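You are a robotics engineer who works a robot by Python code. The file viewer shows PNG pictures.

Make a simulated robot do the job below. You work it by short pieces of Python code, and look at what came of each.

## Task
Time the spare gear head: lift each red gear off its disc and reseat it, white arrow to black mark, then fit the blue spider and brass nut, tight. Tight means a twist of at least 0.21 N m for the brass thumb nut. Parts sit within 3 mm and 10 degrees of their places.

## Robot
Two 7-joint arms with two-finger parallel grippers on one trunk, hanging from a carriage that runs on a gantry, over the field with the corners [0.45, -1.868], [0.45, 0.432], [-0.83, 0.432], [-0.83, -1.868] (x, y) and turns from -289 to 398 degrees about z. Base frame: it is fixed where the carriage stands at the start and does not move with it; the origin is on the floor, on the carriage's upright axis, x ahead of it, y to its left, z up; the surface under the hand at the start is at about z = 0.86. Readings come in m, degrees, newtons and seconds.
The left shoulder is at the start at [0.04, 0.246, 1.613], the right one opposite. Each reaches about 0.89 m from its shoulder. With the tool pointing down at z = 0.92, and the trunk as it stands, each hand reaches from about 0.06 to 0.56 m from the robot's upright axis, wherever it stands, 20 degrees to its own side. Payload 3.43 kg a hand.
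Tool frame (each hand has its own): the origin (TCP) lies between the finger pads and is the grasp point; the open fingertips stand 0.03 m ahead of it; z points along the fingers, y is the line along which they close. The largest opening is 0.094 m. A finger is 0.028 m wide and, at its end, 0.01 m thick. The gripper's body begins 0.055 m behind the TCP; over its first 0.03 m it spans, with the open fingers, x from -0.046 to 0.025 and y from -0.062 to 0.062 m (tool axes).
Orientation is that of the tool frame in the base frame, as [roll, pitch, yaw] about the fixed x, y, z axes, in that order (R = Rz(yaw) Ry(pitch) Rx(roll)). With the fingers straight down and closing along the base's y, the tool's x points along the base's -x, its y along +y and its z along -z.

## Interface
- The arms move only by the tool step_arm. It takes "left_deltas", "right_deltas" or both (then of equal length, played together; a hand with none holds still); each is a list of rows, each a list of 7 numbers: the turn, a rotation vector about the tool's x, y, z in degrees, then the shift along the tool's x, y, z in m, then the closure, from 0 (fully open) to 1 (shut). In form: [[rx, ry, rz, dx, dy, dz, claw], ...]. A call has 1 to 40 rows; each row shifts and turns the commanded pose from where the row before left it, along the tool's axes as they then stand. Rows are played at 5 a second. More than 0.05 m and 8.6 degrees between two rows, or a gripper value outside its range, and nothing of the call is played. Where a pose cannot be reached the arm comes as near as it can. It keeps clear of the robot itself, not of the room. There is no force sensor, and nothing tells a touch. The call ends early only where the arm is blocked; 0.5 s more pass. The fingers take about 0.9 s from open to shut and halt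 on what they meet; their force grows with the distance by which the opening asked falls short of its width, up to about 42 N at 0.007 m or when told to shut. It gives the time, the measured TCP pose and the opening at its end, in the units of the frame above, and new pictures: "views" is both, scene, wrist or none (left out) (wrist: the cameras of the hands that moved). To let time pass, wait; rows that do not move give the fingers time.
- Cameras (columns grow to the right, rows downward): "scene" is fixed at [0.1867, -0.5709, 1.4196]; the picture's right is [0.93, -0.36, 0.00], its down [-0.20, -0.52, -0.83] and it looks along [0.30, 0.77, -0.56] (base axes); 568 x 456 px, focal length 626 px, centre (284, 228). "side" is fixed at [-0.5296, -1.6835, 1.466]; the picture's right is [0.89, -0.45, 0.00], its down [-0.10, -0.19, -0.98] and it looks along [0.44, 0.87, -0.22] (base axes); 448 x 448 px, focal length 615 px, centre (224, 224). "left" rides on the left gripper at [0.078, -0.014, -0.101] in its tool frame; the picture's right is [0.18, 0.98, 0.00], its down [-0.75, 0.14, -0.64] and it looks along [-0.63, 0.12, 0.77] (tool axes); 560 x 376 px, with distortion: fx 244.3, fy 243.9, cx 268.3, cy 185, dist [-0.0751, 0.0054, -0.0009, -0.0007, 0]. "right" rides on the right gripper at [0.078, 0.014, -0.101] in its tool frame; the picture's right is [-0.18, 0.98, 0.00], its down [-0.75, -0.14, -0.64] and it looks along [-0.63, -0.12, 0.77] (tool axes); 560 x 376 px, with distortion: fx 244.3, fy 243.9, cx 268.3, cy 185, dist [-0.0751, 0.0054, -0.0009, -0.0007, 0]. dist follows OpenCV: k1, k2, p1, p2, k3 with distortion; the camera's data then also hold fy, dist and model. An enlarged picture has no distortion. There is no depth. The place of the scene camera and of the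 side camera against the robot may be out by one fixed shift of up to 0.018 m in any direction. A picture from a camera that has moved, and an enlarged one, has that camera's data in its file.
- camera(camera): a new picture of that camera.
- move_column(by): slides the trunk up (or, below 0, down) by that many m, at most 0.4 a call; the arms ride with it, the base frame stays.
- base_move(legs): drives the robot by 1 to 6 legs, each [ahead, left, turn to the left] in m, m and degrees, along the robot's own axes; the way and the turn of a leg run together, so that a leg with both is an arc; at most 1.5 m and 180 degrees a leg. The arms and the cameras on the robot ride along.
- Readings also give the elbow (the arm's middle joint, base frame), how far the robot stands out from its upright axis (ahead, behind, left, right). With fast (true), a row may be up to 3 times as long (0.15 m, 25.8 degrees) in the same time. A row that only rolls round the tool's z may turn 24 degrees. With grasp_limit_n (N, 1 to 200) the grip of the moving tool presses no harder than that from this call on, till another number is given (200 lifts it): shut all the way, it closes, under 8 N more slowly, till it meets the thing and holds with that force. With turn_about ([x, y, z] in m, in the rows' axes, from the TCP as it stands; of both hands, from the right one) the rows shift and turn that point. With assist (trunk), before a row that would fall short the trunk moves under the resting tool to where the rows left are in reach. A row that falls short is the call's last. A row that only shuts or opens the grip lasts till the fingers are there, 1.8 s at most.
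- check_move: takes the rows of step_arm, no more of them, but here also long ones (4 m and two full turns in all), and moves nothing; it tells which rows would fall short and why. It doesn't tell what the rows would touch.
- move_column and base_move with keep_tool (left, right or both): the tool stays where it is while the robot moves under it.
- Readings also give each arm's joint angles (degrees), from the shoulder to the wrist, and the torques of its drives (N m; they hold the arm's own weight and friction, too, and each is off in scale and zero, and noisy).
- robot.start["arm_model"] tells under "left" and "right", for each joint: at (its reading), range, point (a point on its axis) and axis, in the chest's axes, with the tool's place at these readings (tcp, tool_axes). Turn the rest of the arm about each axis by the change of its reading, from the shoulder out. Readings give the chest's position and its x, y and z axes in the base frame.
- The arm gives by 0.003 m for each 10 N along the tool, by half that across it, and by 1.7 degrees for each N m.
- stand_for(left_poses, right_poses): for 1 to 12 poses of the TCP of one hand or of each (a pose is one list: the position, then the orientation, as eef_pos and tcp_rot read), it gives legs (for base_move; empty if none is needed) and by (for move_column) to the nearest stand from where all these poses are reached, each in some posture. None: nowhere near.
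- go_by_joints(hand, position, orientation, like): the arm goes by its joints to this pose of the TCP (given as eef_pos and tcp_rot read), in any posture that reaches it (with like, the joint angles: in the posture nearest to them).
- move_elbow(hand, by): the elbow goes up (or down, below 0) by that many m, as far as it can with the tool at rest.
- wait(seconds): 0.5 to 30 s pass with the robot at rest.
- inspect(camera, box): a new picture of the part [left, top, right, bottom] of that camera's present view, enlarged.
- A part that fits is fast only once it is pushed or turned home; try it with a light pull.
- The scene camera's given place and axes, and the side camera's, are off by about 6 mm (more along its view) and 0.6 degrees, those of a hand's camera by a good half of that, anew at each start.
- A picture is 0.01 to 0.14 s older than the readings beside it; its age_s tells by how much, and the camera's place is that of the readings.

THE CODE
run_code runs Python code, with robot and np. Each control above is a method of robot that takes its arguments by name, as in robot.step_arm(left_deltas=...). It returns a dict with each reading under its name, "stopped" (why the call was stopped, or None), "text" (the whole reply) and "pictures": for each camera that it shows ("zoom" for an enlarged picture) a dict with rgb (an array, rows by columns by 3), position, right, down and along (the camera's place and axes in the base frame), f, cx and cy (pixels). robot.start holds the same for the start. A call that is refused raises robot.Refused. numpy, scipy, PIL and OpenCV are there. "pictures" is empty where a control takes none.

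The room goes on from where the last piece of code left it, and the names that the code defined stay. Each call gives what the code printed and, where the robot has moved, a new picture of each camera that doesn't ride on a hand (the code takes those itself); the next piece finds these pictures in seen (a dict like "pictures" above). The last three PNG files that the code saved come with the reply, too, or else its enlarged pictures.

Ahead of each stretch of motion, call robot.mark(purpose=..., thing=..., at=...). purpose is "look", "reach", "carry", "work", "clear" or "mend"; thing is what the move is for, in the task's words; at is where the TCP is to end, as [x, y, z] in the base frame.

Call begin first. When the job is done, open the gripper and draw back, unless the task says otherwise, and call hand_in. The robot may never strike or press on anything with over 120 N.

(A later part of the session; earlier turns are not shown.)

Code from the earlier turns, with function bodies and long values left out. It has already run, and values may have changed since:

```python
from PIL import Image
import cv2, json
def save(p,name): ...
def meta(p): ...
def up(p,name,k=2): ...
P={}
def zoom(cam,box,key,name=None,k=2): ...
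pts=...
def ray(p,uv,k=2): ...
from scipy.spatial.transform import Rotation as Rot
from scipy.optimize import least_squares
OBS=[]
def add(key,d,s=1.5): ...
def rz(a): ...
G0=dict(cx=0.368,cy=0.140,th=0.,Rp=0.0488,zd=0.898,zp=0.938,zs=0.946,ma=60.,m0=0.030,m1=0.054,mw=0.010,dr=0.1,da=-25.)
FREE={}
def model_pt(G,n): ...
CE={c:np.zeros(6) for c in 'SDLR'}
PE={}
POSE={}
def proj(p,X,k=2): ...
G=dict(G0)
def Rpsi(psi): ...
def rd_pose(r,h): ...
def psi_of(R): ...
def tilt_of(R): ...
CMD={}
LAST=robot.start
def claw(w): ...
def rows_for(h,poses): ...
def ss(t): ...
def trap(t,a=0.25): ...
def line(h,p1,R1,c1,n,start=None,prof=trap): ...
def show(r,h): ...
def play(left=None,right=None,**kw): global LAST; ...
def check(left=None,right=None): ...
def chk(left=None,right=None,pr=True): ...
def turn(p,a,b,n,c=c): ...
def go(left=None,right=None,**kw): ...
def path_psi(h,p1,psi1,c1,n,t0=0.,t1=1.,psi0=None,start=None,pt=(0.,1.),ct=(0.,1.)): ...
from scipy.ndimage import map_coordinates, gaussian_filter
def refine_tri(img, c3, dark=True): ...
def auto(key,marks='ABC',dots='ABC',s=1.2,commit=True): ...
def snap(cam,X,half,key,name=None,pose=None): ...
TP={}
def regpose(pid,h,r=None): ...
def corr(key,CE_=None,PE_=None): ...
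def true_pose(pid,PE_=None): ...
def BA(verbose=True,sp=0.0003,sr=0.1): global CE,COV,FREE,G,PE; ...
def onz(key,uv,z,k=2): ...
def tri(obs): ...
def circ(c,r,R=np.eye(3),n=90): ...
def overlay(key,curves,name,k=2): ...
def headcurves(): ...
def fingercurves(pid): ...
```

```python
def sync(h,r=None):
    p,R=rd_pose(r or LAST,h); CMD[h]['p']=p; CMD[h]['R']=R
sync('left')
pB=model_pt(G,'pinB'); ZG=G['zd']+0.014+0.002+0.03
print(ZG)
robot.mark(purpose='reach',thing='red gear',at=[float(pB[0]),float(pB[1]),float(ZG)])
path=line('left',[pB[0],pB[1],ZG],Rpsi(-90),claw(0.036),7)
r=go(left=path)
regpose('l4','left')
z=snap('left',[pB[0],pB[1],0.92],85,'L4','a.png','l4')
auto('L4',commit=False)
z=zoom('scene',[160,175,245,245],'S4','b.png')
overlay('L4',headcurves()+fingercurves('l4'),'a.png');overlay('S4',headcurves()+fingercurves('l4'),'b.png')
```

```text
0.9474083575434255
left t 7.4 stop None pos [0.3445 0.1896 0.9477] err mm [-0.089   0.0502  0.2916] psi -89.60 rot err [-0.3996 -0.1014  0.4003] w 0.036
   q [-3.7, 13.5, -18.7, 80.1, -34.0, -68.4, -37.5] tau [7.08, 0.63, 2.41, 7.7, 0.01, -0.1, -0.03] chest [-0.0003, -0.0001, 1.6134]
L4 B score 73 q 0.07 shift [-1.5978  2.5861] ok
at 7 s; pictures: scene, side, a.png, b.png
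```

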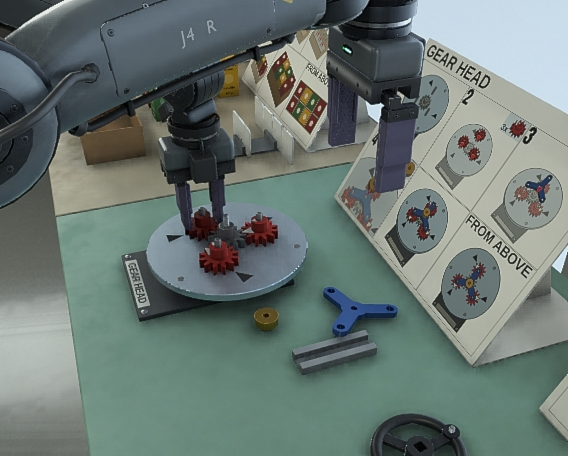

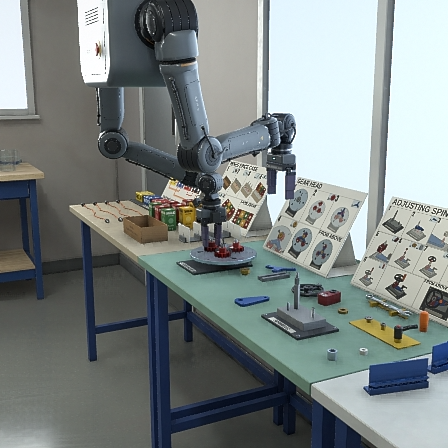

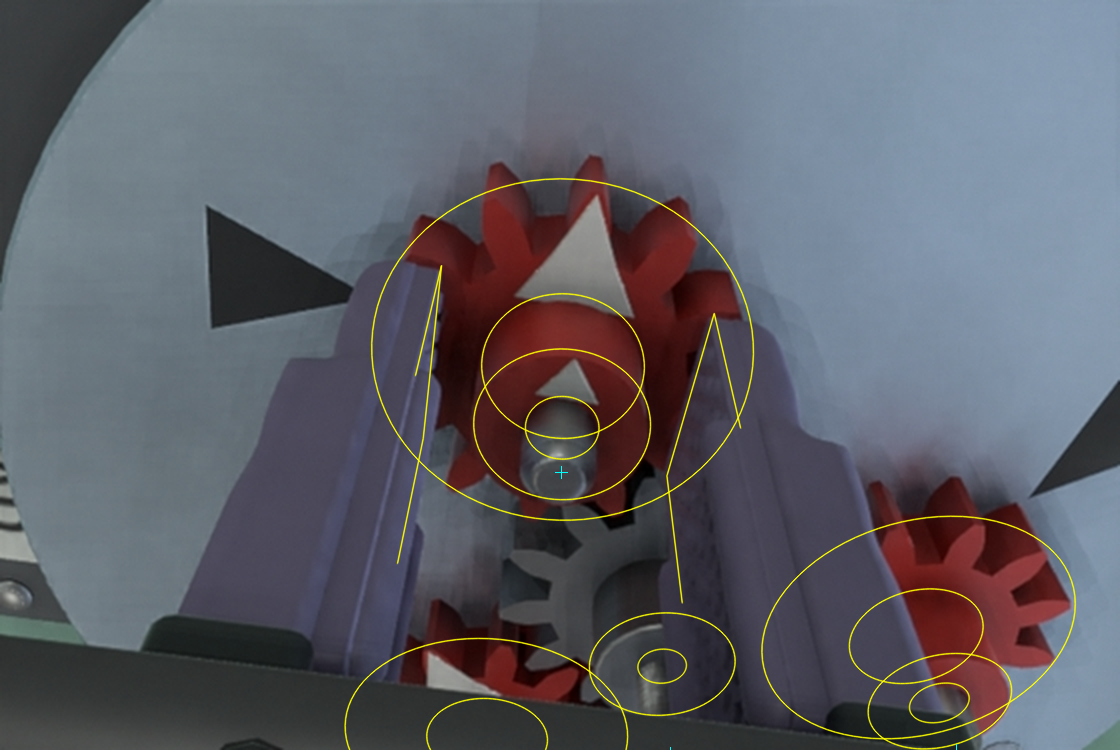

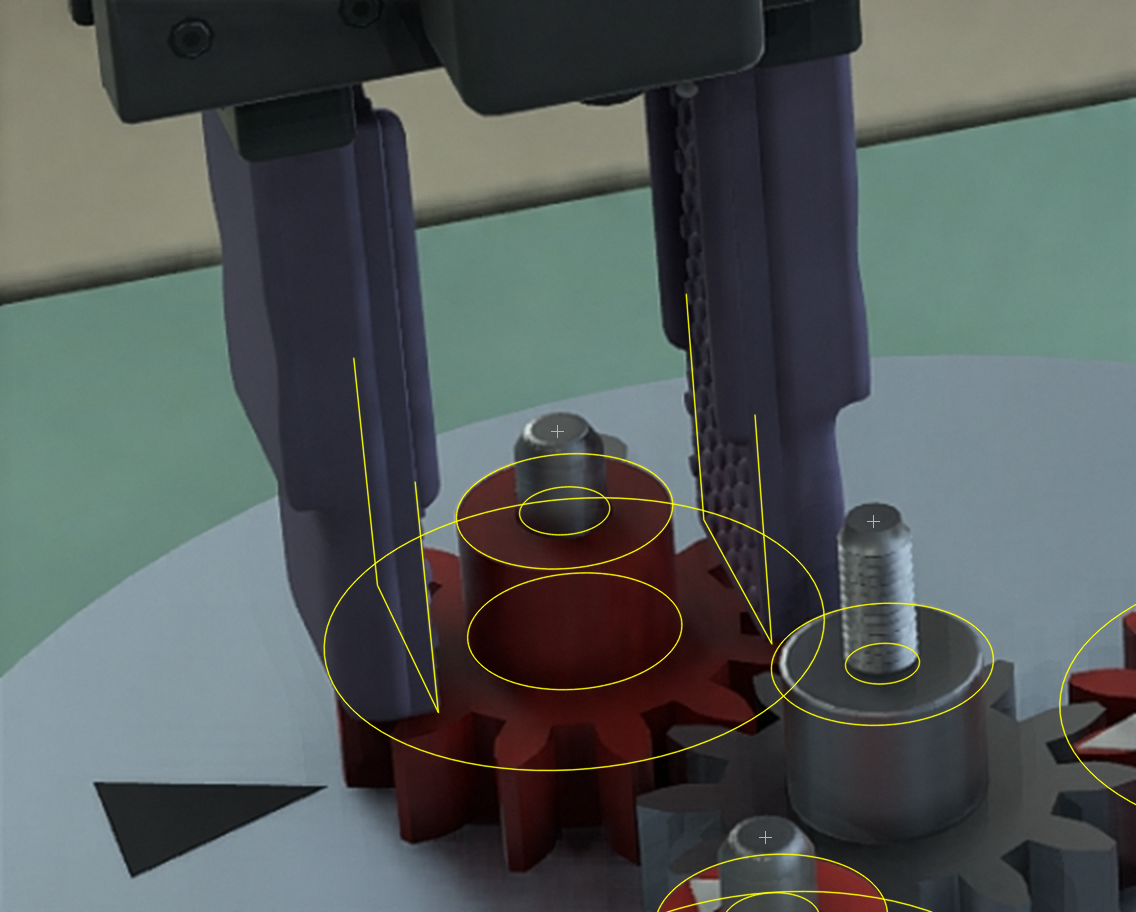

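```python
add('L4',dict(pinB=(559,477),mB1=(206,205),mB2=(211,329),mC0=(1030,498)),1.5)
add('S4',{'T:l4:-1:-1':(438,712)},4)
BA(sp=0.0004,sr=0.12)
p,R,w=true_pose('l4'); pB=model_pt(G,'pinB')
print('pin in tool',R.T@(np.array([pB[0],pB[1],G['zd']+0.022])-p)*1000, 'tilt',tilt_of(R),psi_of(R))
for n in 'ABC': print(n,model_pt(G,'pin'+n))
```

```text
cost 56.7 n 146
cx=0.3688(0.0003) cy=0.1470(0.0004) th=-0.0070(0.1911) Rp=0.0487(0.0002) zd=0.9019(0.0005) zp=0.9422(0.0005) zs=0.9501(0.0005) ma=60.1540(0.2128) m0=0.0298(0.0002) m1=0.0538(0.0002) mw=0.0099(0.0001) dr=0.0997(0.0003) da=-24.9168(0.1505) fw=0.0137(0.0004) fg=0.0010(0.0002)
b1 [ 0.3895 -0.0556  0.8713]
b2 [ 0.3893 -0.0891  0.8715]
b3 [ 0.4884 -0.0888  0.871 ]
b4 [ 0.4886 -0.0558  0.8711]
h0 [ 0.4928 -0.0147  0.8729]
h1 [0.4812 0.0327 0.8691]
h2 [ 0.4577 -0.0479  0.8801]
h3 [ 0.5393 -0.0287  0.8693]
nut [0.3783 0.0075 0.8782]
S [-2.9221  0.6731  0.0567] [ 0.3236 -0.2791 -0.2092]
D [-4.4467  5.348   0.6505] [-0.1412 -0.2532  0.2307]
L [1.0809 4.9688 0.2869] [-0.066   0.4765  0.1534]
R [ 1.1432 -0.7715 -0.9063] [-0.0719  0.3155 -0.0197]
pose l0 [-0.2202  0.415  -0.1724] [0.0929 0.0752 0.053 ]
pose l2 [ 0.1213 -0.6235  0.4182] [-0.1014  0.0083 -0.0304]
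pose l4 [ 0.1304  0.1704 -0.2434] [ 0.0469 -0.0134 -0.0048]
pose r0 [-0.0242  0.0343  0.0051] [ 0.0286 -0.0213  0.0313]
pin in tool [-0.3828 -0.2142 23.5177] tilt [-0.1161  0.3524] -89.60492547806065
A [0.3445 0.1049 0.9422]
B [0.3445 0.1892 0.9422]
C [0.4175 0.147  0.9422]
at 7 s; pictures: none, as the robot has not moved
```

```python
def rows_for(h,poses):
    p,R=CMD[h]['p'].copy(),CMD[h]['R'].copy(); rows=[]
    for q,Q,c in poses:
        d=R.T@(np.asarray(q)-p); w=Rot.from_matrix(R.T@Q).as_rotvec(degrees=True)
        rows.append([float(round(v,7))+0.0 for v in (*w,*d,c)]); p,R=np.asarray(q,float),Q
    return rows
def cur(h): return (CMD[h]['p'].copy(),CMD[h]['R'].copy(),CMD[h]['c'])
def roll(start,deg,n,c=None):
    p,R,c0=start; c=c0 if c is None else c
    return [(p,R@rz(-deg*trap(i/n,0.2)),c0+(c-c0)*i/n) for i in range(1,n+1)]   # deg: about the base's z
def grip(h,c,n=1,**kw):
    p,R,_=cur(h); return play(**{h:[(p,R,c)]*n},**kw)
robot.mark(purpose='reach',thing='red gear',at=[float(v) for v in CMD['left']['p']])
r=grip('left',1.0,grasp_limit_n=25)
regpose('l5','left')
z=snap('left',[pB[0],pB[1],0.92],60,'L5','a.png','l5')
```

```text
left t 8.4 stop None pos [0.3444 0.1895 0.9478] err mm [-0.189  -0.0498  0.3916] psi -89.60 rot err [-0.3996 -0.1014  0.4003] w 0.0229
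   q [-3.7, 13.5, -18.7, 80.1, -34.0, -68.4, -37.5] tau [6.96, 0.8, 2.33, 7.58, 0.03, -0.06, 0.05] chest [-0.0003, -0.0001, 1.6134]
at 8 s; pictures: scene, side, a.png
```

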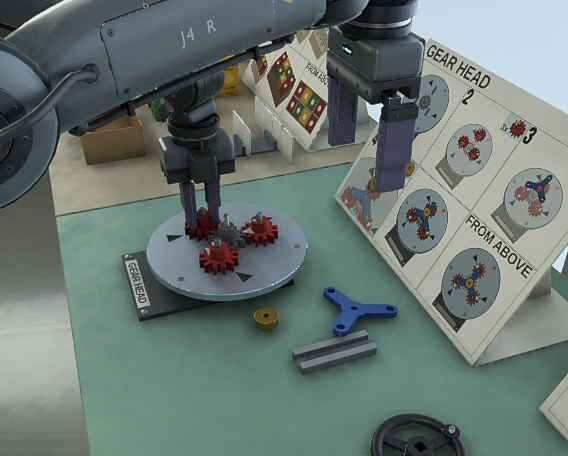

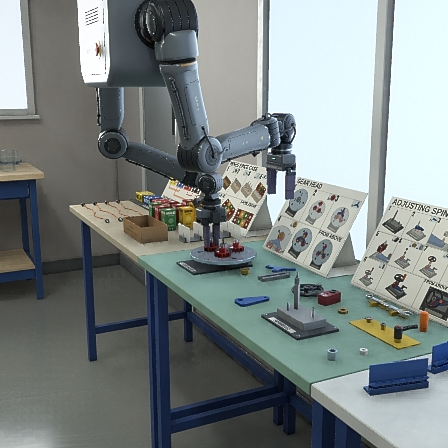

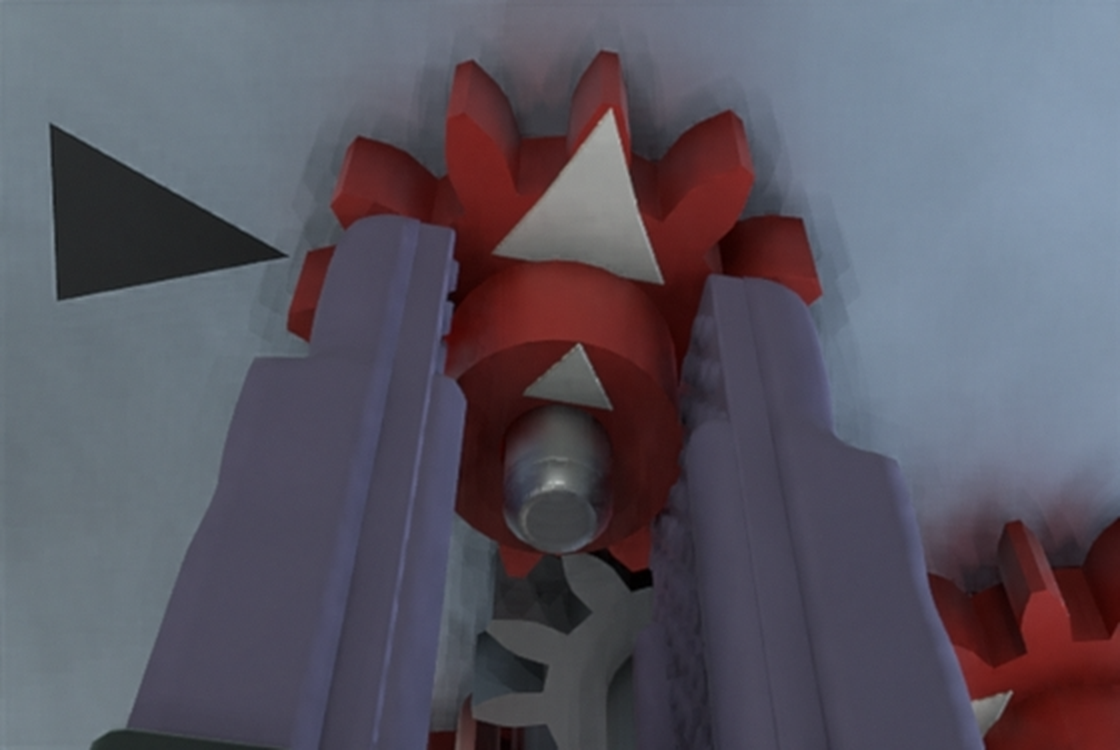

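```python
p0,R0,_=cur('left')
robot.mark(purpose='carry',thing='red gear',at=[float(v) for v in p0])
path=line('left',p0+[0,0,0.045],R0,1.0,8)
path+=roll(path[-1],90,7)
r=go(left=path)
regpose('l6','left')
z=snap('left',[pB[0],pB[1],0.95],85,'L6','a.png','l6')
z=zoom('scene',[160,160,250,250],'S6','b.png')
z=zoom('side',[185,205,260,280],'D6','c.png')
```

```text
left t 11.9 stop None pos [0.3465 0.1898 0.9938] err mm [1.911  0.2502 1.3916] psi 0.40 rot err [ 0.1007 -0.1997  0.4002] w 0.0229
   q [-11.9, 2.0, -10.3, 92.2, 1.4, -79.9, 9.4] tau [6.07, -1.89, 0.55, 8.29, -0.08, -0.17, -0.04] chest [-0.0003, -0.0001, 1.6134]
at 12 s; pictures: scene, side, a.png, b.png, c.png
```

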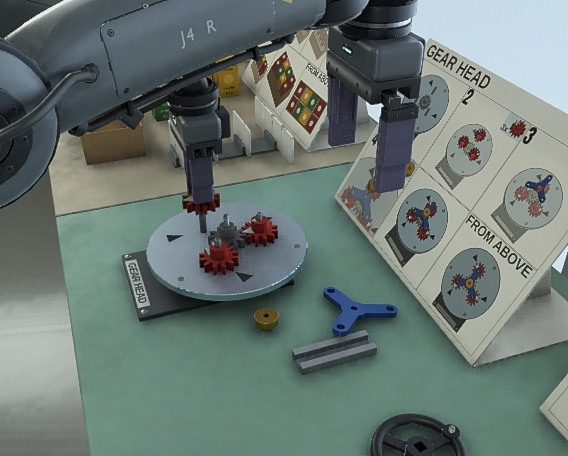

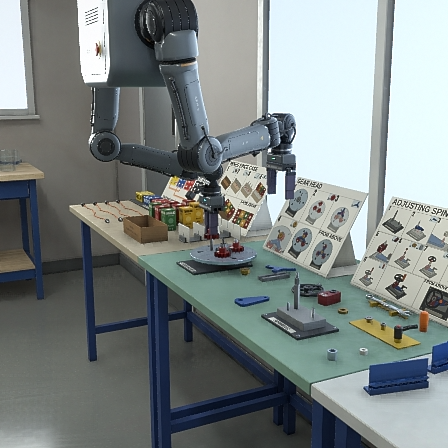

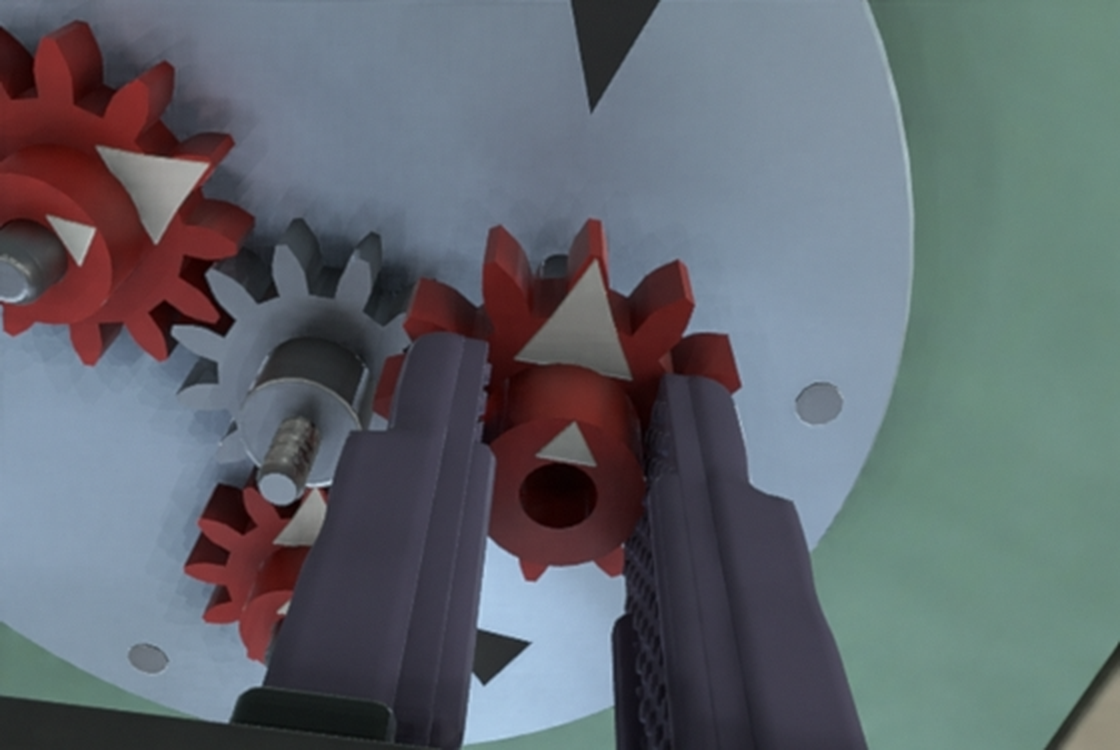

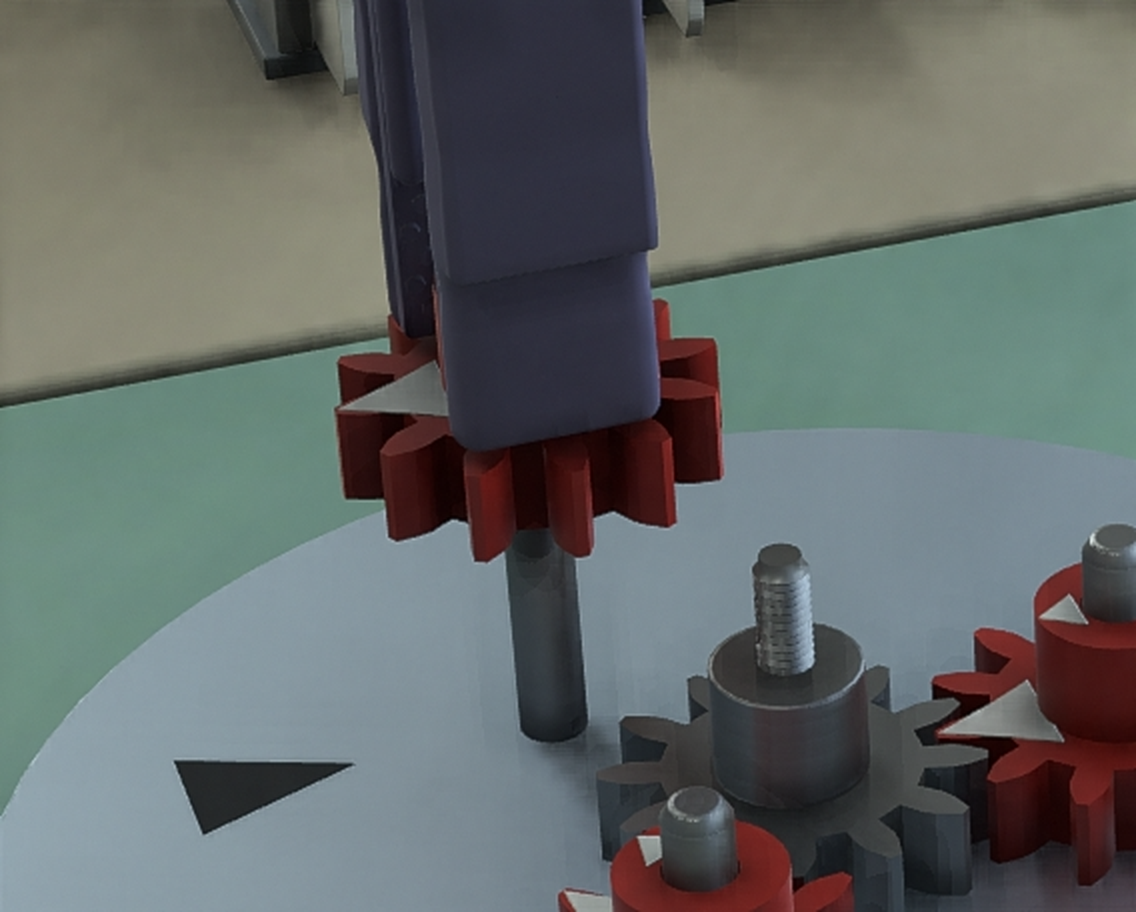

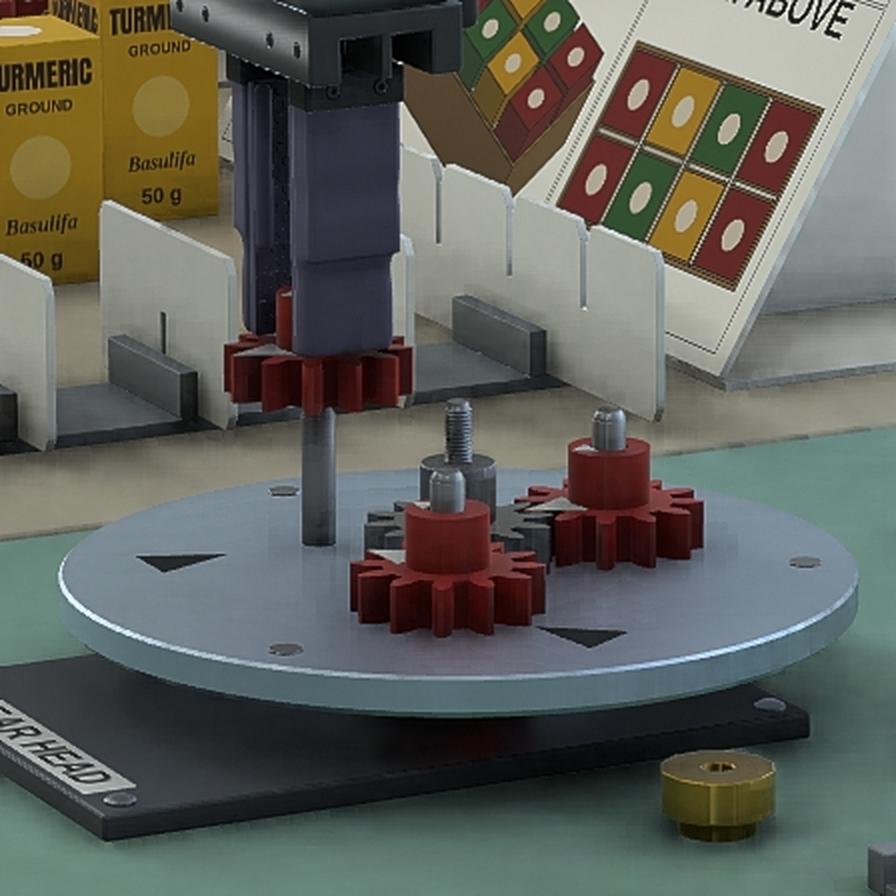

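```python
add('L6',dict(stud=(281,488),dB=(819,403),dC=(147,658),mB0=(591,114),mC1=(532,643),mC2=(484,686)),1.5)
add('L5',dict(pinB=(558,520),mB1=(49,123),mB2=(57,301),mB0=(290,256)),2)
add('D6',dict(stud=(458,402),pinC=(608,409),pinA=(447,472),dA=(286,650),dB=(284,491),dC=(804,562)),2)
BA(sp=0.0004,sr=0.12)
def intool(key,uv,zt):
    p,R,w=true_pose(POSE[key]); o,d=ray(corr(key),uv); o=R.T@(o-p); d=R.T@d; return o+d*(zt-o[2])/d[2]
p5=true_pose('l5')[0]; zt=p5[2]-(G['zd']+0.030); print('zt',zt)
def darkcentre(key,uv,rad,thr=None,ch=0):
    img=np.asarray(P[key]['rgb']).astype(float)[:,:,ch]; c=np.array(uv)/2; pts=[]
    img=gaussian_filter(img,0.7)
    for a in np.linspace(0,2*np.pi,60,endpoint=False):
        d=np.arange(rad[0]/2,rad[1]/2,0.25); n=np.array([np.cos(a),np.sin(a)]); xy=c+d[:,None]*n
        v=map_coordinates(img,[xy[:,1],xy[:,0]],order=3); gr=np.gradient(v); j=gr.argmax(); w=np.clip(gr-0.6*gr[j],0,None); pts.append(c+n*(w@d)/w.sum())
    return (np.array(pts)+.5)*2-.5
def fitcirc(X):
    X=np.asarray(X)[:,:2]; f=lambda q:np.hypot(*(X-q[:2]).T)-q[2]
    s=least_squares(f,[*X.mean(0),np.hypot(*(X-X.mean(0)).T).mean()],loss='soft_l1',f_scale=0.0001); return s.x,np.median(np.abs(s.fun))
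e=darkcentre('L6',(558,495),(24,48)); q,res=fitcirc([intool('L6',uv,zt) for uv in e]); print('bore in tool mm',q*1000,res*1000)
a=intool('L6',(595,261),zt+0.016); print('arrow in tool',a*1000,np.degrees(np.arctan2(a[1]-q[1],a[0]-q[0])))
p,R,w=true_pose('l6'); bot=p+R@[q[0],q[1],zt+0.030]; print('bore bottom',bot,'pin',model_pt(G,'pinB'),(bot-model_pt(G,'pinB'))*1000,'tilt',tilt_of(R),psi_of(R))
```

```text
cost 75.4 n 178
cx=0.3692(0.0003) cy=0.1471(0.0003) th=0.0299(0.1785) Rp=0.0487(0.0002) zd=0.9018(0.0005) zp=0.9421(0.0004) zs=0.9501(0.0005) ma=60.1154(0.1979) m0=0.0296(0.0002) m1=0.0539(0.0002) mw=0.0099(0.0001) dr=0.0997(0.0003) da=-24.9479(0.1366) fw=0.0140(0.0003) fg=0.0010(0.0002)
b1 [ 0.3899 -0.0556  0.8712]
b2 [ 0.3897 -0.0891  0.8713]
b3 [ 0.4888 -0.0888  0.871 ]
b4 [ 0.4891 -0.0558  0.871 ]
h0 [ 0.4932 -0.0147  0.8728]
h1 [0.4817 0.0327 0.869 ]
h2 [ 0.4581 -0.0479  0.88  ]
h3 [ 0.5398 -0.0287  0.8692]
nut [0.3787 0.0075 0.878 ]
S [-2.813   0.8513 -0.1545] [ 0.3387 -0.2645 -0.236 ]
D [-5.1408  5.4119  0.2999] [-0.1421 -0.2259  0.1992]
L [1.2183 4.3736 0.2127] [-0.1712  0.5041  0.1485]
R [ 1.1333 -0.5947 -0.7613] [-0.0951  0.3263 -0.0198]
pose l0 [-0.0724  0.3177 -0.1814] [0.0578 0.07   0.0362]
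pose l2 [ 0.2783 -0.7708  0.5193] [-0.0856  0.0231 -0.0395]
pose l4 [ 0.2522 -0.0314 -0.0991] [ 0.043  -0.0041 -0.0247]
pose l5 [ 0.2593  0.0952 -0.3359] [-0.0219 -0.0214  0.0225]
pose l6 [-0.6907  0.3527  0.0996] [0.0779 0.0006 0.0131]
pose r0 [-0.0184  0.033   0.0051] [ 0.0294 -0.0242  0.0324]
zt 0.01562960528872026
bore in tool mm [ 1.4731 -0.9204  5.2047] 0.030814132900760377
arrow in tool [27.4976 -0.7859 31.6296] 0.29624911172707763
bore bottom [0.3445 0.1894 0.9483] pin [0.3448 0.1893 0.9421] [-0.2707  0.0763  6.131 ] tilt [-0.1986 -0.1794] 0.41287422176324384
at 12 s; pictures: none, as the robot has not moved
```

```python
x,e=tri([('L6',(595,261)),('S6',(340,409))]); print(x,e,(x-model_pt(G,'pinB'))*1000, 'tool',R.T@(x-p)*1000)
p5,R5,_=true_pose('l5'); print('l5 pin in tool',R5.T@(model_pt(G,'pinB')-[0,0,0.01]-p5)*1000)
print('arrow l5',intool('L5',(612,109),zt+0.016)*1000, intool('L5',(580,344),zt)*1000)
print('arrow l6',intool('L6',(595,261),zt+0.016)*1000, intool('L6',(575,422),zt)*1000)
print('fingers l5',intool('L5',(455,230),0.03)*1000, intool('L5',(710,276),0.03)*1000)
print('fingers l6',intool('L6',(488,342),0.03)*1000, intool('L6',(663,374),0.03)*1000)
def gearcurves(c,R,ang):
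    # c: centre of the gear's underside
    cs=[]
    for hgt in (0,0.0137):
        t=[]
        for i in range(12):
            for da,rr in ((-9,0.019),(-7.5,0.024),(-2.3,0.0272),(2.3,0.0272),(7.5,0.024),(9,0.019)):
                a=np.radians(ang+30*i+da); t.append([rr*np.cos(a),rr*np.sin(a),hgt])
        t.append(t[0]); cs.append(np.array(c)+np.array(t)@R.T)
    return cs
pb=model_pt(G,'pinB')
cs=gearcurves(bot,np.eye(3),0.3)+[circ([pb[0],pb[1],G['zd']],0.005)]
overlay('S6',cs,'a.png'); overlay('D6',cs,'b.png'); overlay('L6',cs+fingercurves('l6'),'c.png')
```

```text
[0.3186 0.1894 0.9608] [0.0003 0.0003] [-26.1526   0.0874  18.6309] tool [27.3105 -0.6838 33.0402]
l5 pin in tool [-0.1949  0.0778 15.3346]
arrow l5 [26.8877  0.0315 31.6296] [11.5576 -0.1103 15.6296]
arrow l6 [27.4976 -0.7859 31.6296] [12.677  -0.6775 15.6296]
fingers l5 [ 13.5352 -12.4589  30.    ] [13.3792 12.3109 30.    ]
fingers l6 [ 14.6736 -12.9722  30.    ] [14.5069 11.3199 30.    ]
at 12 s; pictures: a.png, b.png, c.png
```

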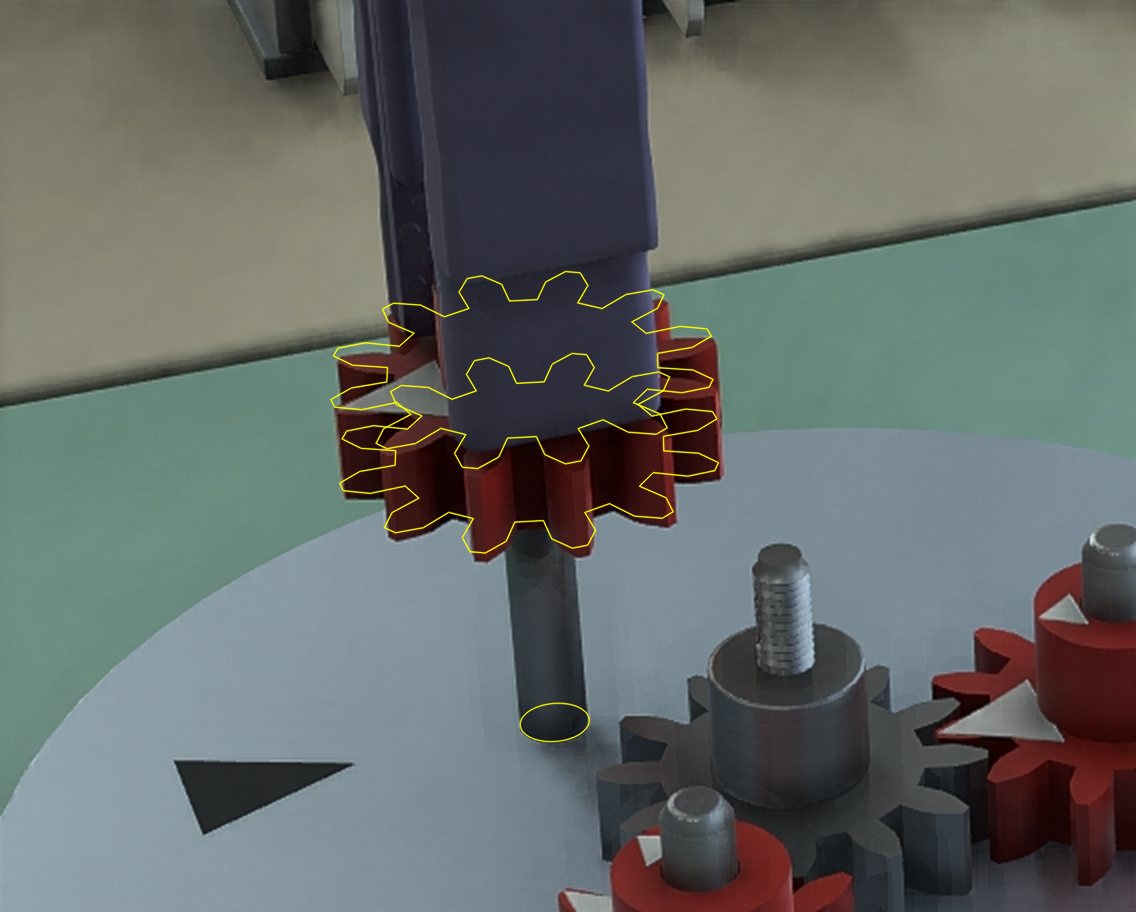

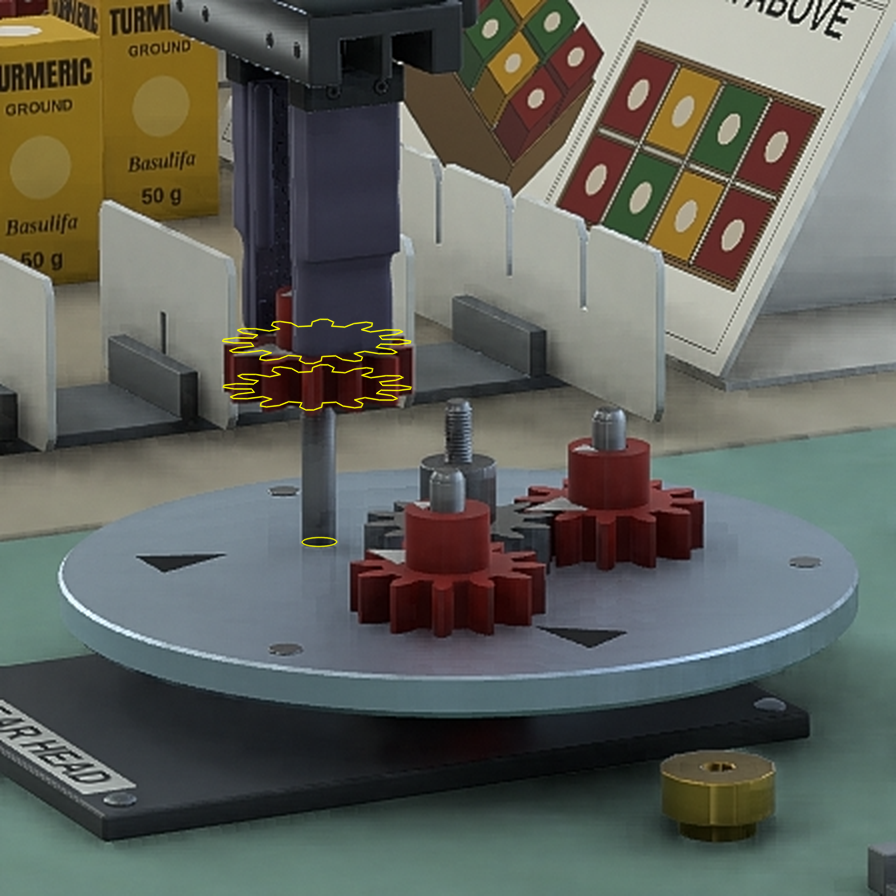

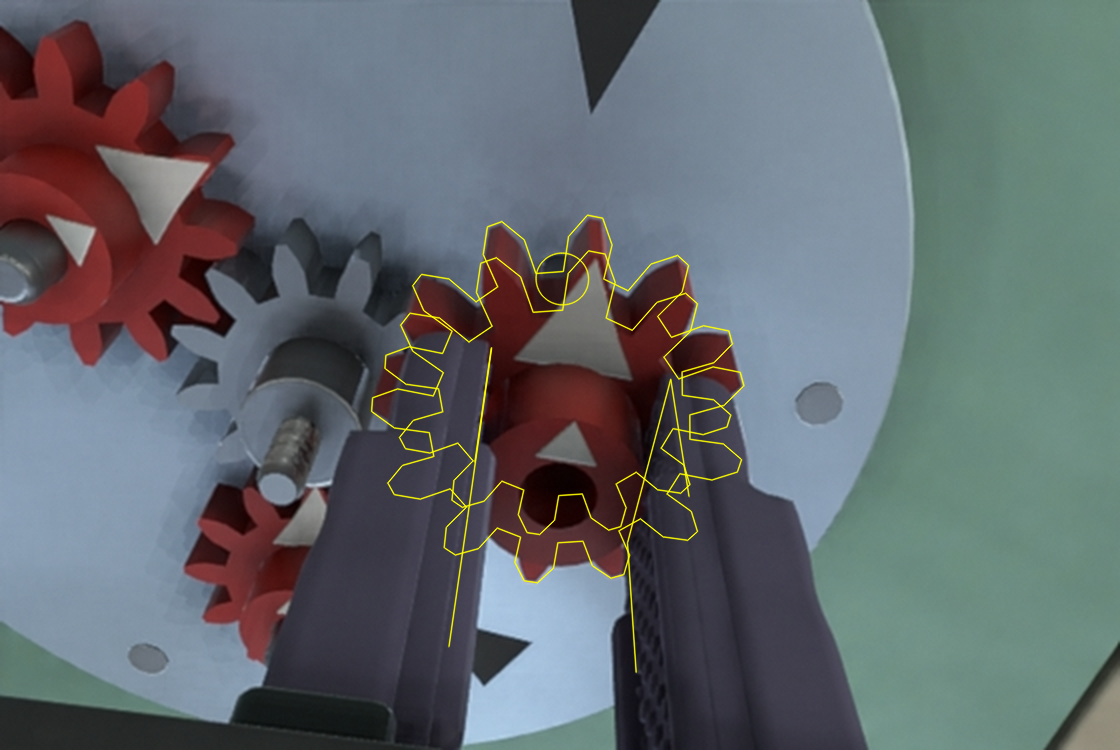

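```python
def camM(p):
    M=np.array([p['right'],p['down'],p['along']]).T; U,_,Vt=np.linalg.svd(M); return U@Vt
for k,pid in (('L0','l0'),('L2f','l2'),('L2','l2'),('L3','l2'),('L4f','l4'),('L4','l4'),('L5f','l5'),('L5','l5'),('L6f','l6'),('L6','l6'),('R1','r0')):
    p_,R_,_=TP[pid]; print(k,R_.T@(P[k]['position']-p_)*1000,Rot.from_matrix(R_.T@camM(P[k])).as_euler('xyz',degrees=True),P[k]['position'])
r=robot.camera(camera='left'); print(r.keys()); print(r['text']); print(meta(r['pictures']['left']))
```

```text
L0 [  78.5753  -14.2372 -100.8   ] [-39.9654  -0.0183  79.2984] [0.1877 0.1637 1.2776]
L2f [ 78.6988 -13.8103 -99.5653] [-40.105    0.1205  79.2423] [0.3285 0.2623 1.1058]
L2 [ 78.6988 -13.8103 -99.5653] [-40.105    0.1205  79.2423] [0.3285 0.2623 1.1058]
L3 [ 78.6988 -13.8103 -99.5653] [-40.105    0.1205  79.2423] [0.3285 0.2623 1.1058]
L4f [  78.1958  -13.5735 -100.8722] [-39.8883  -0.0149  79.4508] [0.3302 0.2684 1.048 ]
L4 [  78.1958  -13.5735 -100.8722] [-39.8883  -0.0149  79.4508] [0.3302 0.2684 1.048 ]
L5f [  78.1965  -13.5737 -100.7722] [-39.8938  -0.0203  79.4522] [0.3301 0.2683 1.048 ]
L5 [  78.1965  -13.5737 -100.7722] [-39.8938  -0.0203  79.4522] [0.3301 0.2683 1.048 ]
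L6f [ 78.3564 -14.0781 -98.9988] [-39.8457  -0.0562  79.3604] [0.2679 0.175  1.0925]
L6 [ 78.3564 -14.0781 -98.9988] [-39.8457  -0.0562  79.3604] [0.2679 0.175  1.0925]
R1 [  76.5535   13.9333 -101.7665] [-40.0372  -0.0743 100.7111] [ 0.3794 -0.0633  1.257 ]
dict_keys(['stopped', 'text', 'taken', 'pictures'])
taken
{'position': array([0.2679, 0.175 , 1.0925]), 'right': array([-0.1915,  0.9815,  0.0001]), 'down': array([0.7512, 0.1465, 0.6436]), 'along': array([ 0.6317,  0.1233, -0.7654]), 'f': 244.3, 'cx': 268.3, 'cy': 185.0, 'fy': 243.9, 'dist': array([-0.0751,  0.0054, -0.0009, -0.0007,  0.    ]), 'model': 'radial', 'age_s': 0.039, 'rgb': (376, 560, 3)}
at 12 s; pictures: none, as the robot has not moved
```

```python
MNT={'L':(np.array([0.078,-0.014,-0.1008]),Rot.from_euler('xyz',[-39.97,0,79.3],degrees=True).as_matrix()),
     'R':(np.array([0.078,0.014,-0.1008]),Rot.from_euler('xyz',[-39.97,0,100.7],degrees=True).as_matrix())}
RAW={k:v for k,v in TP.items()}
def fuse(pid,key):
    p,R,w=RAW[pid]; t,Q=MNT[key[0]]; R2=camM(P[key])@Q.T
    Rm=R@Rot.from_rotvec(0.5*Rot.from_matrix(R.T@R2).as_rotvec()).as_matrix()
    p2=P[key]['position']-Rm@t
    TP[pid]=((p+p2)/2,Rm,w)
for k,pid in (('L0','l0'),('L2','l2'),('L4','l4'),('L5','l5'),('L6','l6'),('R1','r0')): fuse(pid,k)
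def regpose(pid,h,r=None):
    r=r or LAST; p,R=rd_pose(r,h); RAW[pid]=(p,R,r[h+'_grip_width']); key=h[0].upper()+'_'+pid
    P[key]=robot.camera(camera=h)['pictures'][h]; POSE[key]=pid; fuse(pid,key)
def corr(key,CE_=None,PE_=None):
    CE_=CE if CE_ is None else CE_
    p=P[key]; e=CE_[key[0]]
    if key in POSE:
        tp,R,_=true_pose(POSE[key],PE_); t,Q=MNT[key[0]]; pos=tp+R@t; M=R@Q
    else: M=camM(p); pos=np.array(p['position'])
    pos=pos+M@e[:3]; M=M@Rot.from_rotvec(e[3:]).as_matrix()
    q=dict(p); q.update(position=pos,right=M[:,0],down=M[:,1],along=M[:,2]); return q
add('L5',{'T:l5:1:-1':(455,230),'T:l5:1:1':(710,276)},3)
add('L6',{'T:l6:1:-1':(488,342),'T:l6:1:1':(663,374)},3)
PE={}
BA(sp=0.0006,sr=0.1)
for pid in ('l2','l4','l5','l6'):
    p,R,w=true_pose(pid); print(pid,p,tilt_of(R),psi_of(R),'raw',RAW[pid][0])
p5=true_pose('l5')[0]; zt=p5[2]-(G['zd']+0.030); print('zt',zt)
e=darkcentre('L6',(558,495),(24,48)); q,res=fitcirc([intool('L6',uv,zt) for uv in e]); print('bore in tool mm',q*1000,res*1000)
p,R,w=true_pose('l6'); bot=p+R@[q[0],q[1],zt+0.030]; print('bore bottom',bot,(bot-model_pt(G,'pinB'))*1000)
x,e=tri([('L6',(595,261)),('S6',(340,409))]); print(x,e,(x-model_pt(G,'pinB'))*1000, 'tool',R.T@(x-p)*1000)
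print('arrow l5',intool('L5',(612,109),zt+0.016)*1000, 'l6',intool('L6',(595,261),zt+0.016)*1000); print(CMD['left']['p'])
```

```text
cost 59.7 n 186
cx=0.3693(0.0003) cy=0.1474(0.0004) th=0.0120(0.1766) Rp=0.0487(0.0002) zd=0.9016(0.0005) zp=0.9418(0.0005) zs=0.9498(0.0005) ma=60.1083(0.1967) m0=0.0296(0.0002) m1=0.0538(0.0002) mw=0.0099(0.0001) dr=0.0997(0.0003) da=-24.9598(0.1361) fw=0.0139(0.0004) fg=0.0009(0.0001)
b1 [ 0.3899 -0.0553  0.8709]
b2 [ 0.3897 -0.0887  0.8711]
b3 [ 0.4888 -0.0884  0.8706]
b4 [ 0.4891 -0.0555  0.8707]
h0 [ 0.4932 -0.0144  0.8725]
h1 [0.4817 0.033  0.8687]
h2 [ 0.4581 -0.0476  0.8797]
h3 [ 0.5398 -0.0284  0.8689]
nut [0.3788 0.0078 0.8777]
S [-2.7535  0.8545  0.5972] [ 0.3332 -0.2672 -0.1955]
D [-5.6571  5.6001  1.1562] [-0.1431 -0.2117  0.216 ]
L [1.7468 3.6255 0.5129] [-0.177   0.4618  0.1752]
R [ 1.3349 -0.01   -0.3705] [-0.1322  0.3086 -0.0046]
pose l0 [ 0.0655  0.4621 -0.14  ] [0.0151 0.015  0.0357]
pose l2 [ 0.478  -0.7415  0.6621] [-0.0485 -0.0144 -0.0094]
pose l4 [ 0.0962 -0.0619  0.0016] [ 0.0387 -0.0102 -0.0302]
pose l5 [ 0.077   0.049  -0.3124] [-0.0088  0.0037  0.0057]
pose l6 [-0.6987  0.203  -0.2085] [ 0.0332  0.0041 -0.0011]
pose r0 [0.0002 0.0782 0.016 ] [ 0.0191 -0.0186  0.0194]
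l2 [0.3427 0.1837 1.0059] [ 0.0134 -0.1964] -90.08048845151274 raw [0.342  0.1841 1.0058]
l4 [0.3447 0.1897 0.9477] [-0.0977  0.3219] -89.70563803974936 raw [0.3445 0.1896 0.9477]
l5 [0.3446 0.1897 0.9474] [-0.0819  0.3726] -89.67028972163266 raw [0.3444 0.1895 0.9478]
l6 [0.3456 0.1899 0.9926] [-0.1396 -0.095 ] 0.3686574073172218 raw [0.3465 0.1898 0.9938]
zt 0.015883552457222283
bore in tool mm [ 0.3916 -0.0963  5.2759] 0.03476724626175643
bore bottom [0.3453 0.1899 0.9468] [0.3622 0.2549 4.9573]
[0.3188 0.1898 0.9604] [0.0002 0.0002] [-26.1772   0.2023  18.5744] tool [26.8974  0.0443 32.2017]
arrow l5 [27.1317  0.1648 31.8836] l6 [26.8159  0.0287 31.8836]
[0.3446 0.1895 0.9924]
at 12 s; pictures: none, as the robot has not moved
```

```python
def prof_path(h,pts_n,R=None,c=None):
    # pts_n: list of z heights (row by row) at a given xy
    pass
p0,R0,_=cur('left')
xy=p0[:2]+[-0.0004,-0.0002]; zend=0.9470
robot.mark(purpose='carry',thing='red gear',at=[float(xy[0]),float(xy[1]),zend])
dz=np.array([0.042,0.0385,0.035,0.030,0.023,0.017,0.013,0.009,0.0045,0.001,0.0])
path=[(np.array([xy[0],xy[1],zend+d]),R0,1.0) for d in dz]
r=go(left=path)
regpose('l7','left'); print(TP['l7'][0])
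z=snap('left',[pB[0],pB[1],0.92],70,'L7','a.png','l7')
z=zoom('scene',[160,180,245,250],'S7','b.png')
overlay('S7',gearcurves([*model_pt(G,'pinB')[:2],G['zd']],np.eye(3),0),'b.png')
```

```text
left t 14.3 stop None pos [0.3457 0.1893 0.9481] err mm [ 1.511  -0.0498  1.1   ] psi 0.30 rot err [ 0.1005 -0.1997  0.3002] w 0.0229
   q [-9.6, 1.4, -10.3, 82.6, 1.3, -72.7, 9.3] tau [6.17, -1.5, 0.61, 7.64, 0.04, 0.05, 0.06] chest [-0.0003, -0.0001, 1.6134]
[0.3454 0.1891 0.9473]
at 14 s; pictures: scene, side, a.png, b.png
```

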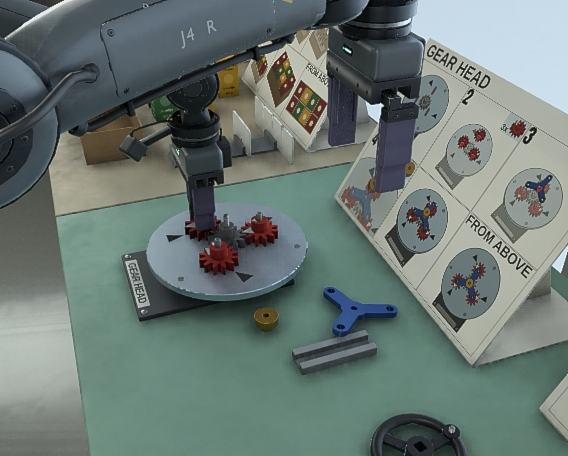

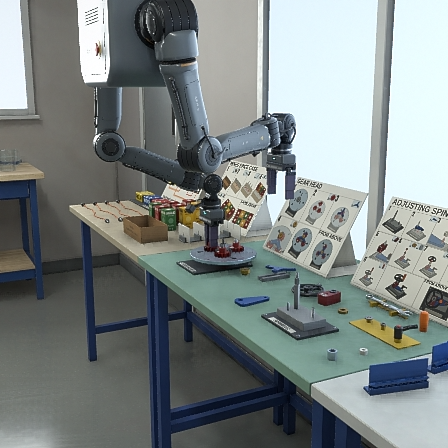

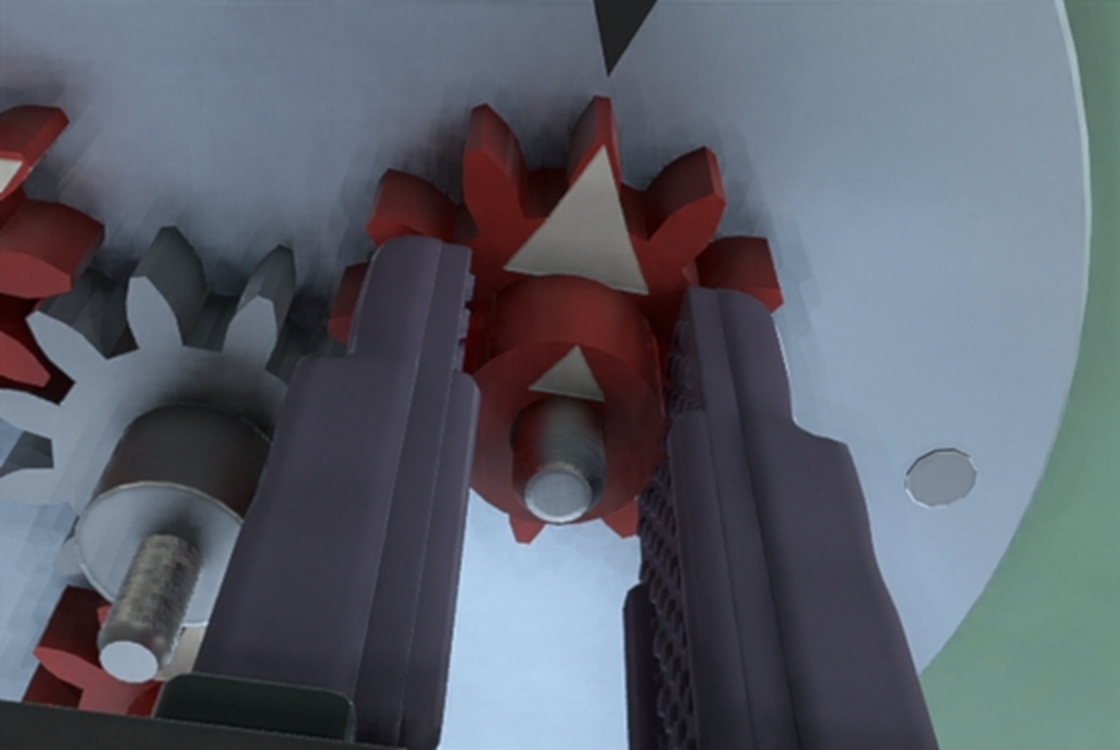

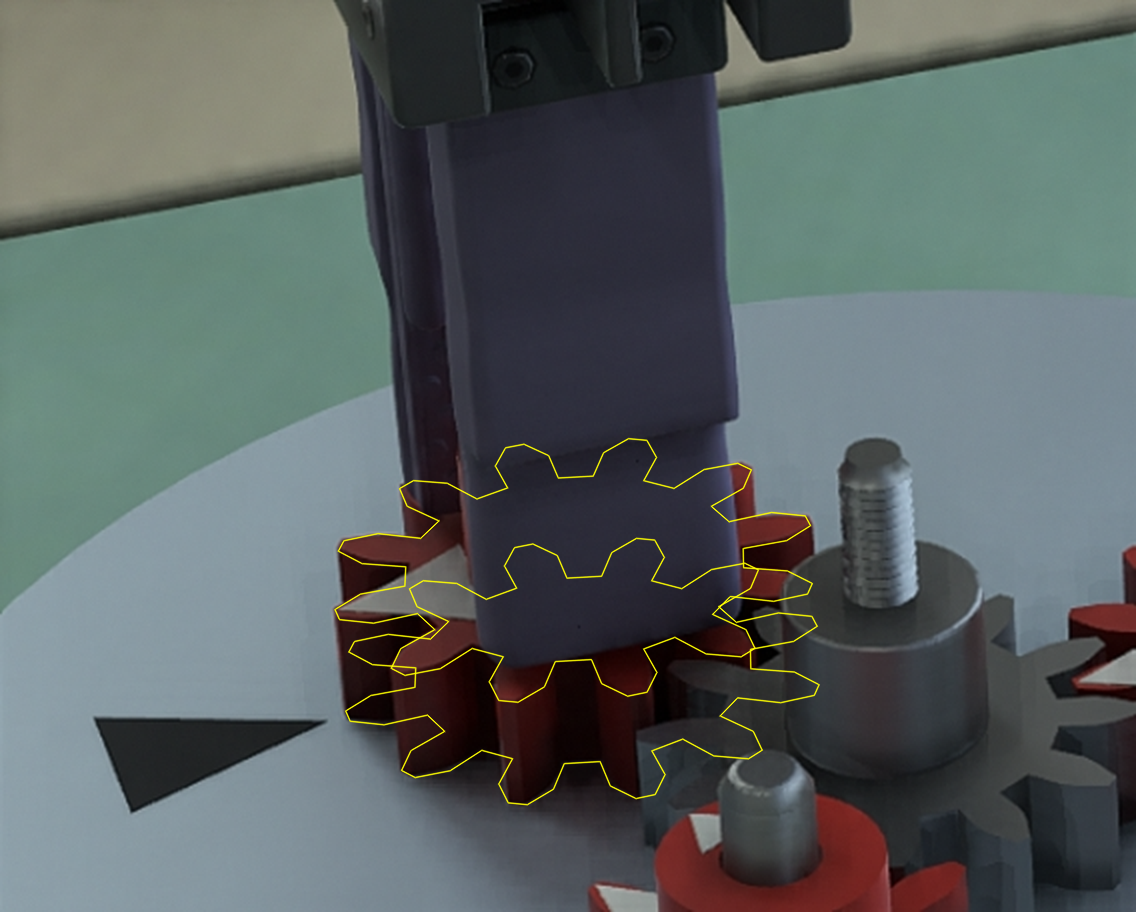

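```python
print('card foot',onz('S0',(0,0),0.86)*0, [ (lambda o,d:o+d*(0.861-o[2])/d[2])(*ray(robot.start['pictures']['scene'],uv,1)) for uv in ((335,198),(472,364))])
def hop(start,p1,psi1,c1,ztop,nu=5,nm=6,nd=6,ov=2,psi0=None,R1=None):
    p0,R0,c0=start; p1=np.array(p1,float); n=nu+nm+nd-2*ov; out=[]
    if psi0 is None: psi0=psi_of(R0)
    w0=Rot.from_matrix(Rpsi(psi0).T@R0).as_rotvec(); w1=np.zeros(3) if R1 is None else Rot.from_matrix(Rpsi(psi1).T@R1).as_rotvec()
    for i in range(1,n+1):
        a=ss(i/nu); m=trap((i-(nu-ov))/nm,0.3); d=ss((i-(n-nd))/nd)
        z=p0[2]+(ztop-p0[2])*a+(p1[2]-ztop)*d; xy=p0[:2]+(p1[:2]-p0[:2])*m
        out.append((np.array([*xy,z]),Rpsi(psi0+(psi1-psi0)*m)@Rot.from_rotvec(w0*(1-m)+w1*m).as_matrix(),c0+(c1-c0)*m))
    return out
pC=model_pt(G,'pinC'); ZG=0.9473
cO=claw(0.037)
robot.mark(purpose='clear',thing='red gear',at=[float(CMD['left']['p'][0]),float(CMD['left']['p'][1]),0.99])
r=grip('left',cO)
robot.mark(purpose='reach',thing='red gear',at=[float(pC[0]),float(pC[1]),ZG])
path=hop(cur('left'),[pC[0]-0.0006,pC[1],ZG],0,cO,0.995,nu=5,nm=7,nd=6,ov=1)
print(np.array([q[0] for q in path]))
r=go(left=path)
regpose('l8','left'); print(TP['l8'][0])
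z=snap('left',[pC[0],pC[1],0.92],100,'L8','a.png','l8')
overlay('L8',headcurves()+fingercurves('l8'),'b.png')
```

```text
card foot [0. 0. 0.] [array([0.5993, 0.2545, 0.861 ]), array([ 0.5907, -0.1543,  0.861 ])]
left t 15.0 stop None pos [0.3458 0.1893 0.9481] err mm [ 1.611  -0.0498  1.1   ] psi 0.30 rot err [ 0.1005 -0.1997  0.3002] w 0.0373
   q [-9.6, 1.4, -10.3, 82.6, 1.3, -72.7, 9.3] tau [6.11, -1.76, 0.89, 7.83, -0.01, -0.09, -0.02] chest [-0.0003, -0.0001, 1.6134]
[[0.3442 0.1893 0.952 ]
 [0.3442 0.1893 0.9639]
 [0.3442 0.1893 0.9781]
 [0.3442 0.1893 0.99  ]
 [0.3477 0.1873 0.995 ]
 [0.3584 0.1812 0.995 ]
 [0.3733 0.1727 0.995 ]
 [0.3883 0.1641 0.995 ]
 [0.4032 0.1556 0.995 ]
 [0.4139 0.1495 0.995 ]
 [0.4175 0.1474 0.9915]
 [0.4175 0.1474 0.9826]
 [0.4175 0.1474 0.9711]
 [0.4175 0.1474 0.9597]
 [0.4175 0.1474 0.9508]
 [0.4175 0.1474 0.9473]]
left t 18.7 stop None pos [0.4183 0.1479 0.9465] err mm [ 0.8363  0.4662 -0.8   ] psi 0.30 rot err [ 0.1005 -0.1997  0.3002] w 0.0373
   q [4.0, -1.9, -14.0, 67.9, 2.9, -72.0, 11.5] tau [10.6, -3.81, 0.5, 7.88, -0.02, 0.01, -0.02] chest [-0.0003, -0.0001, 1.6134]
[0.4189 0.148  0.947 ]
at 19 s; pictures: scene, side, a.png, b.png
```

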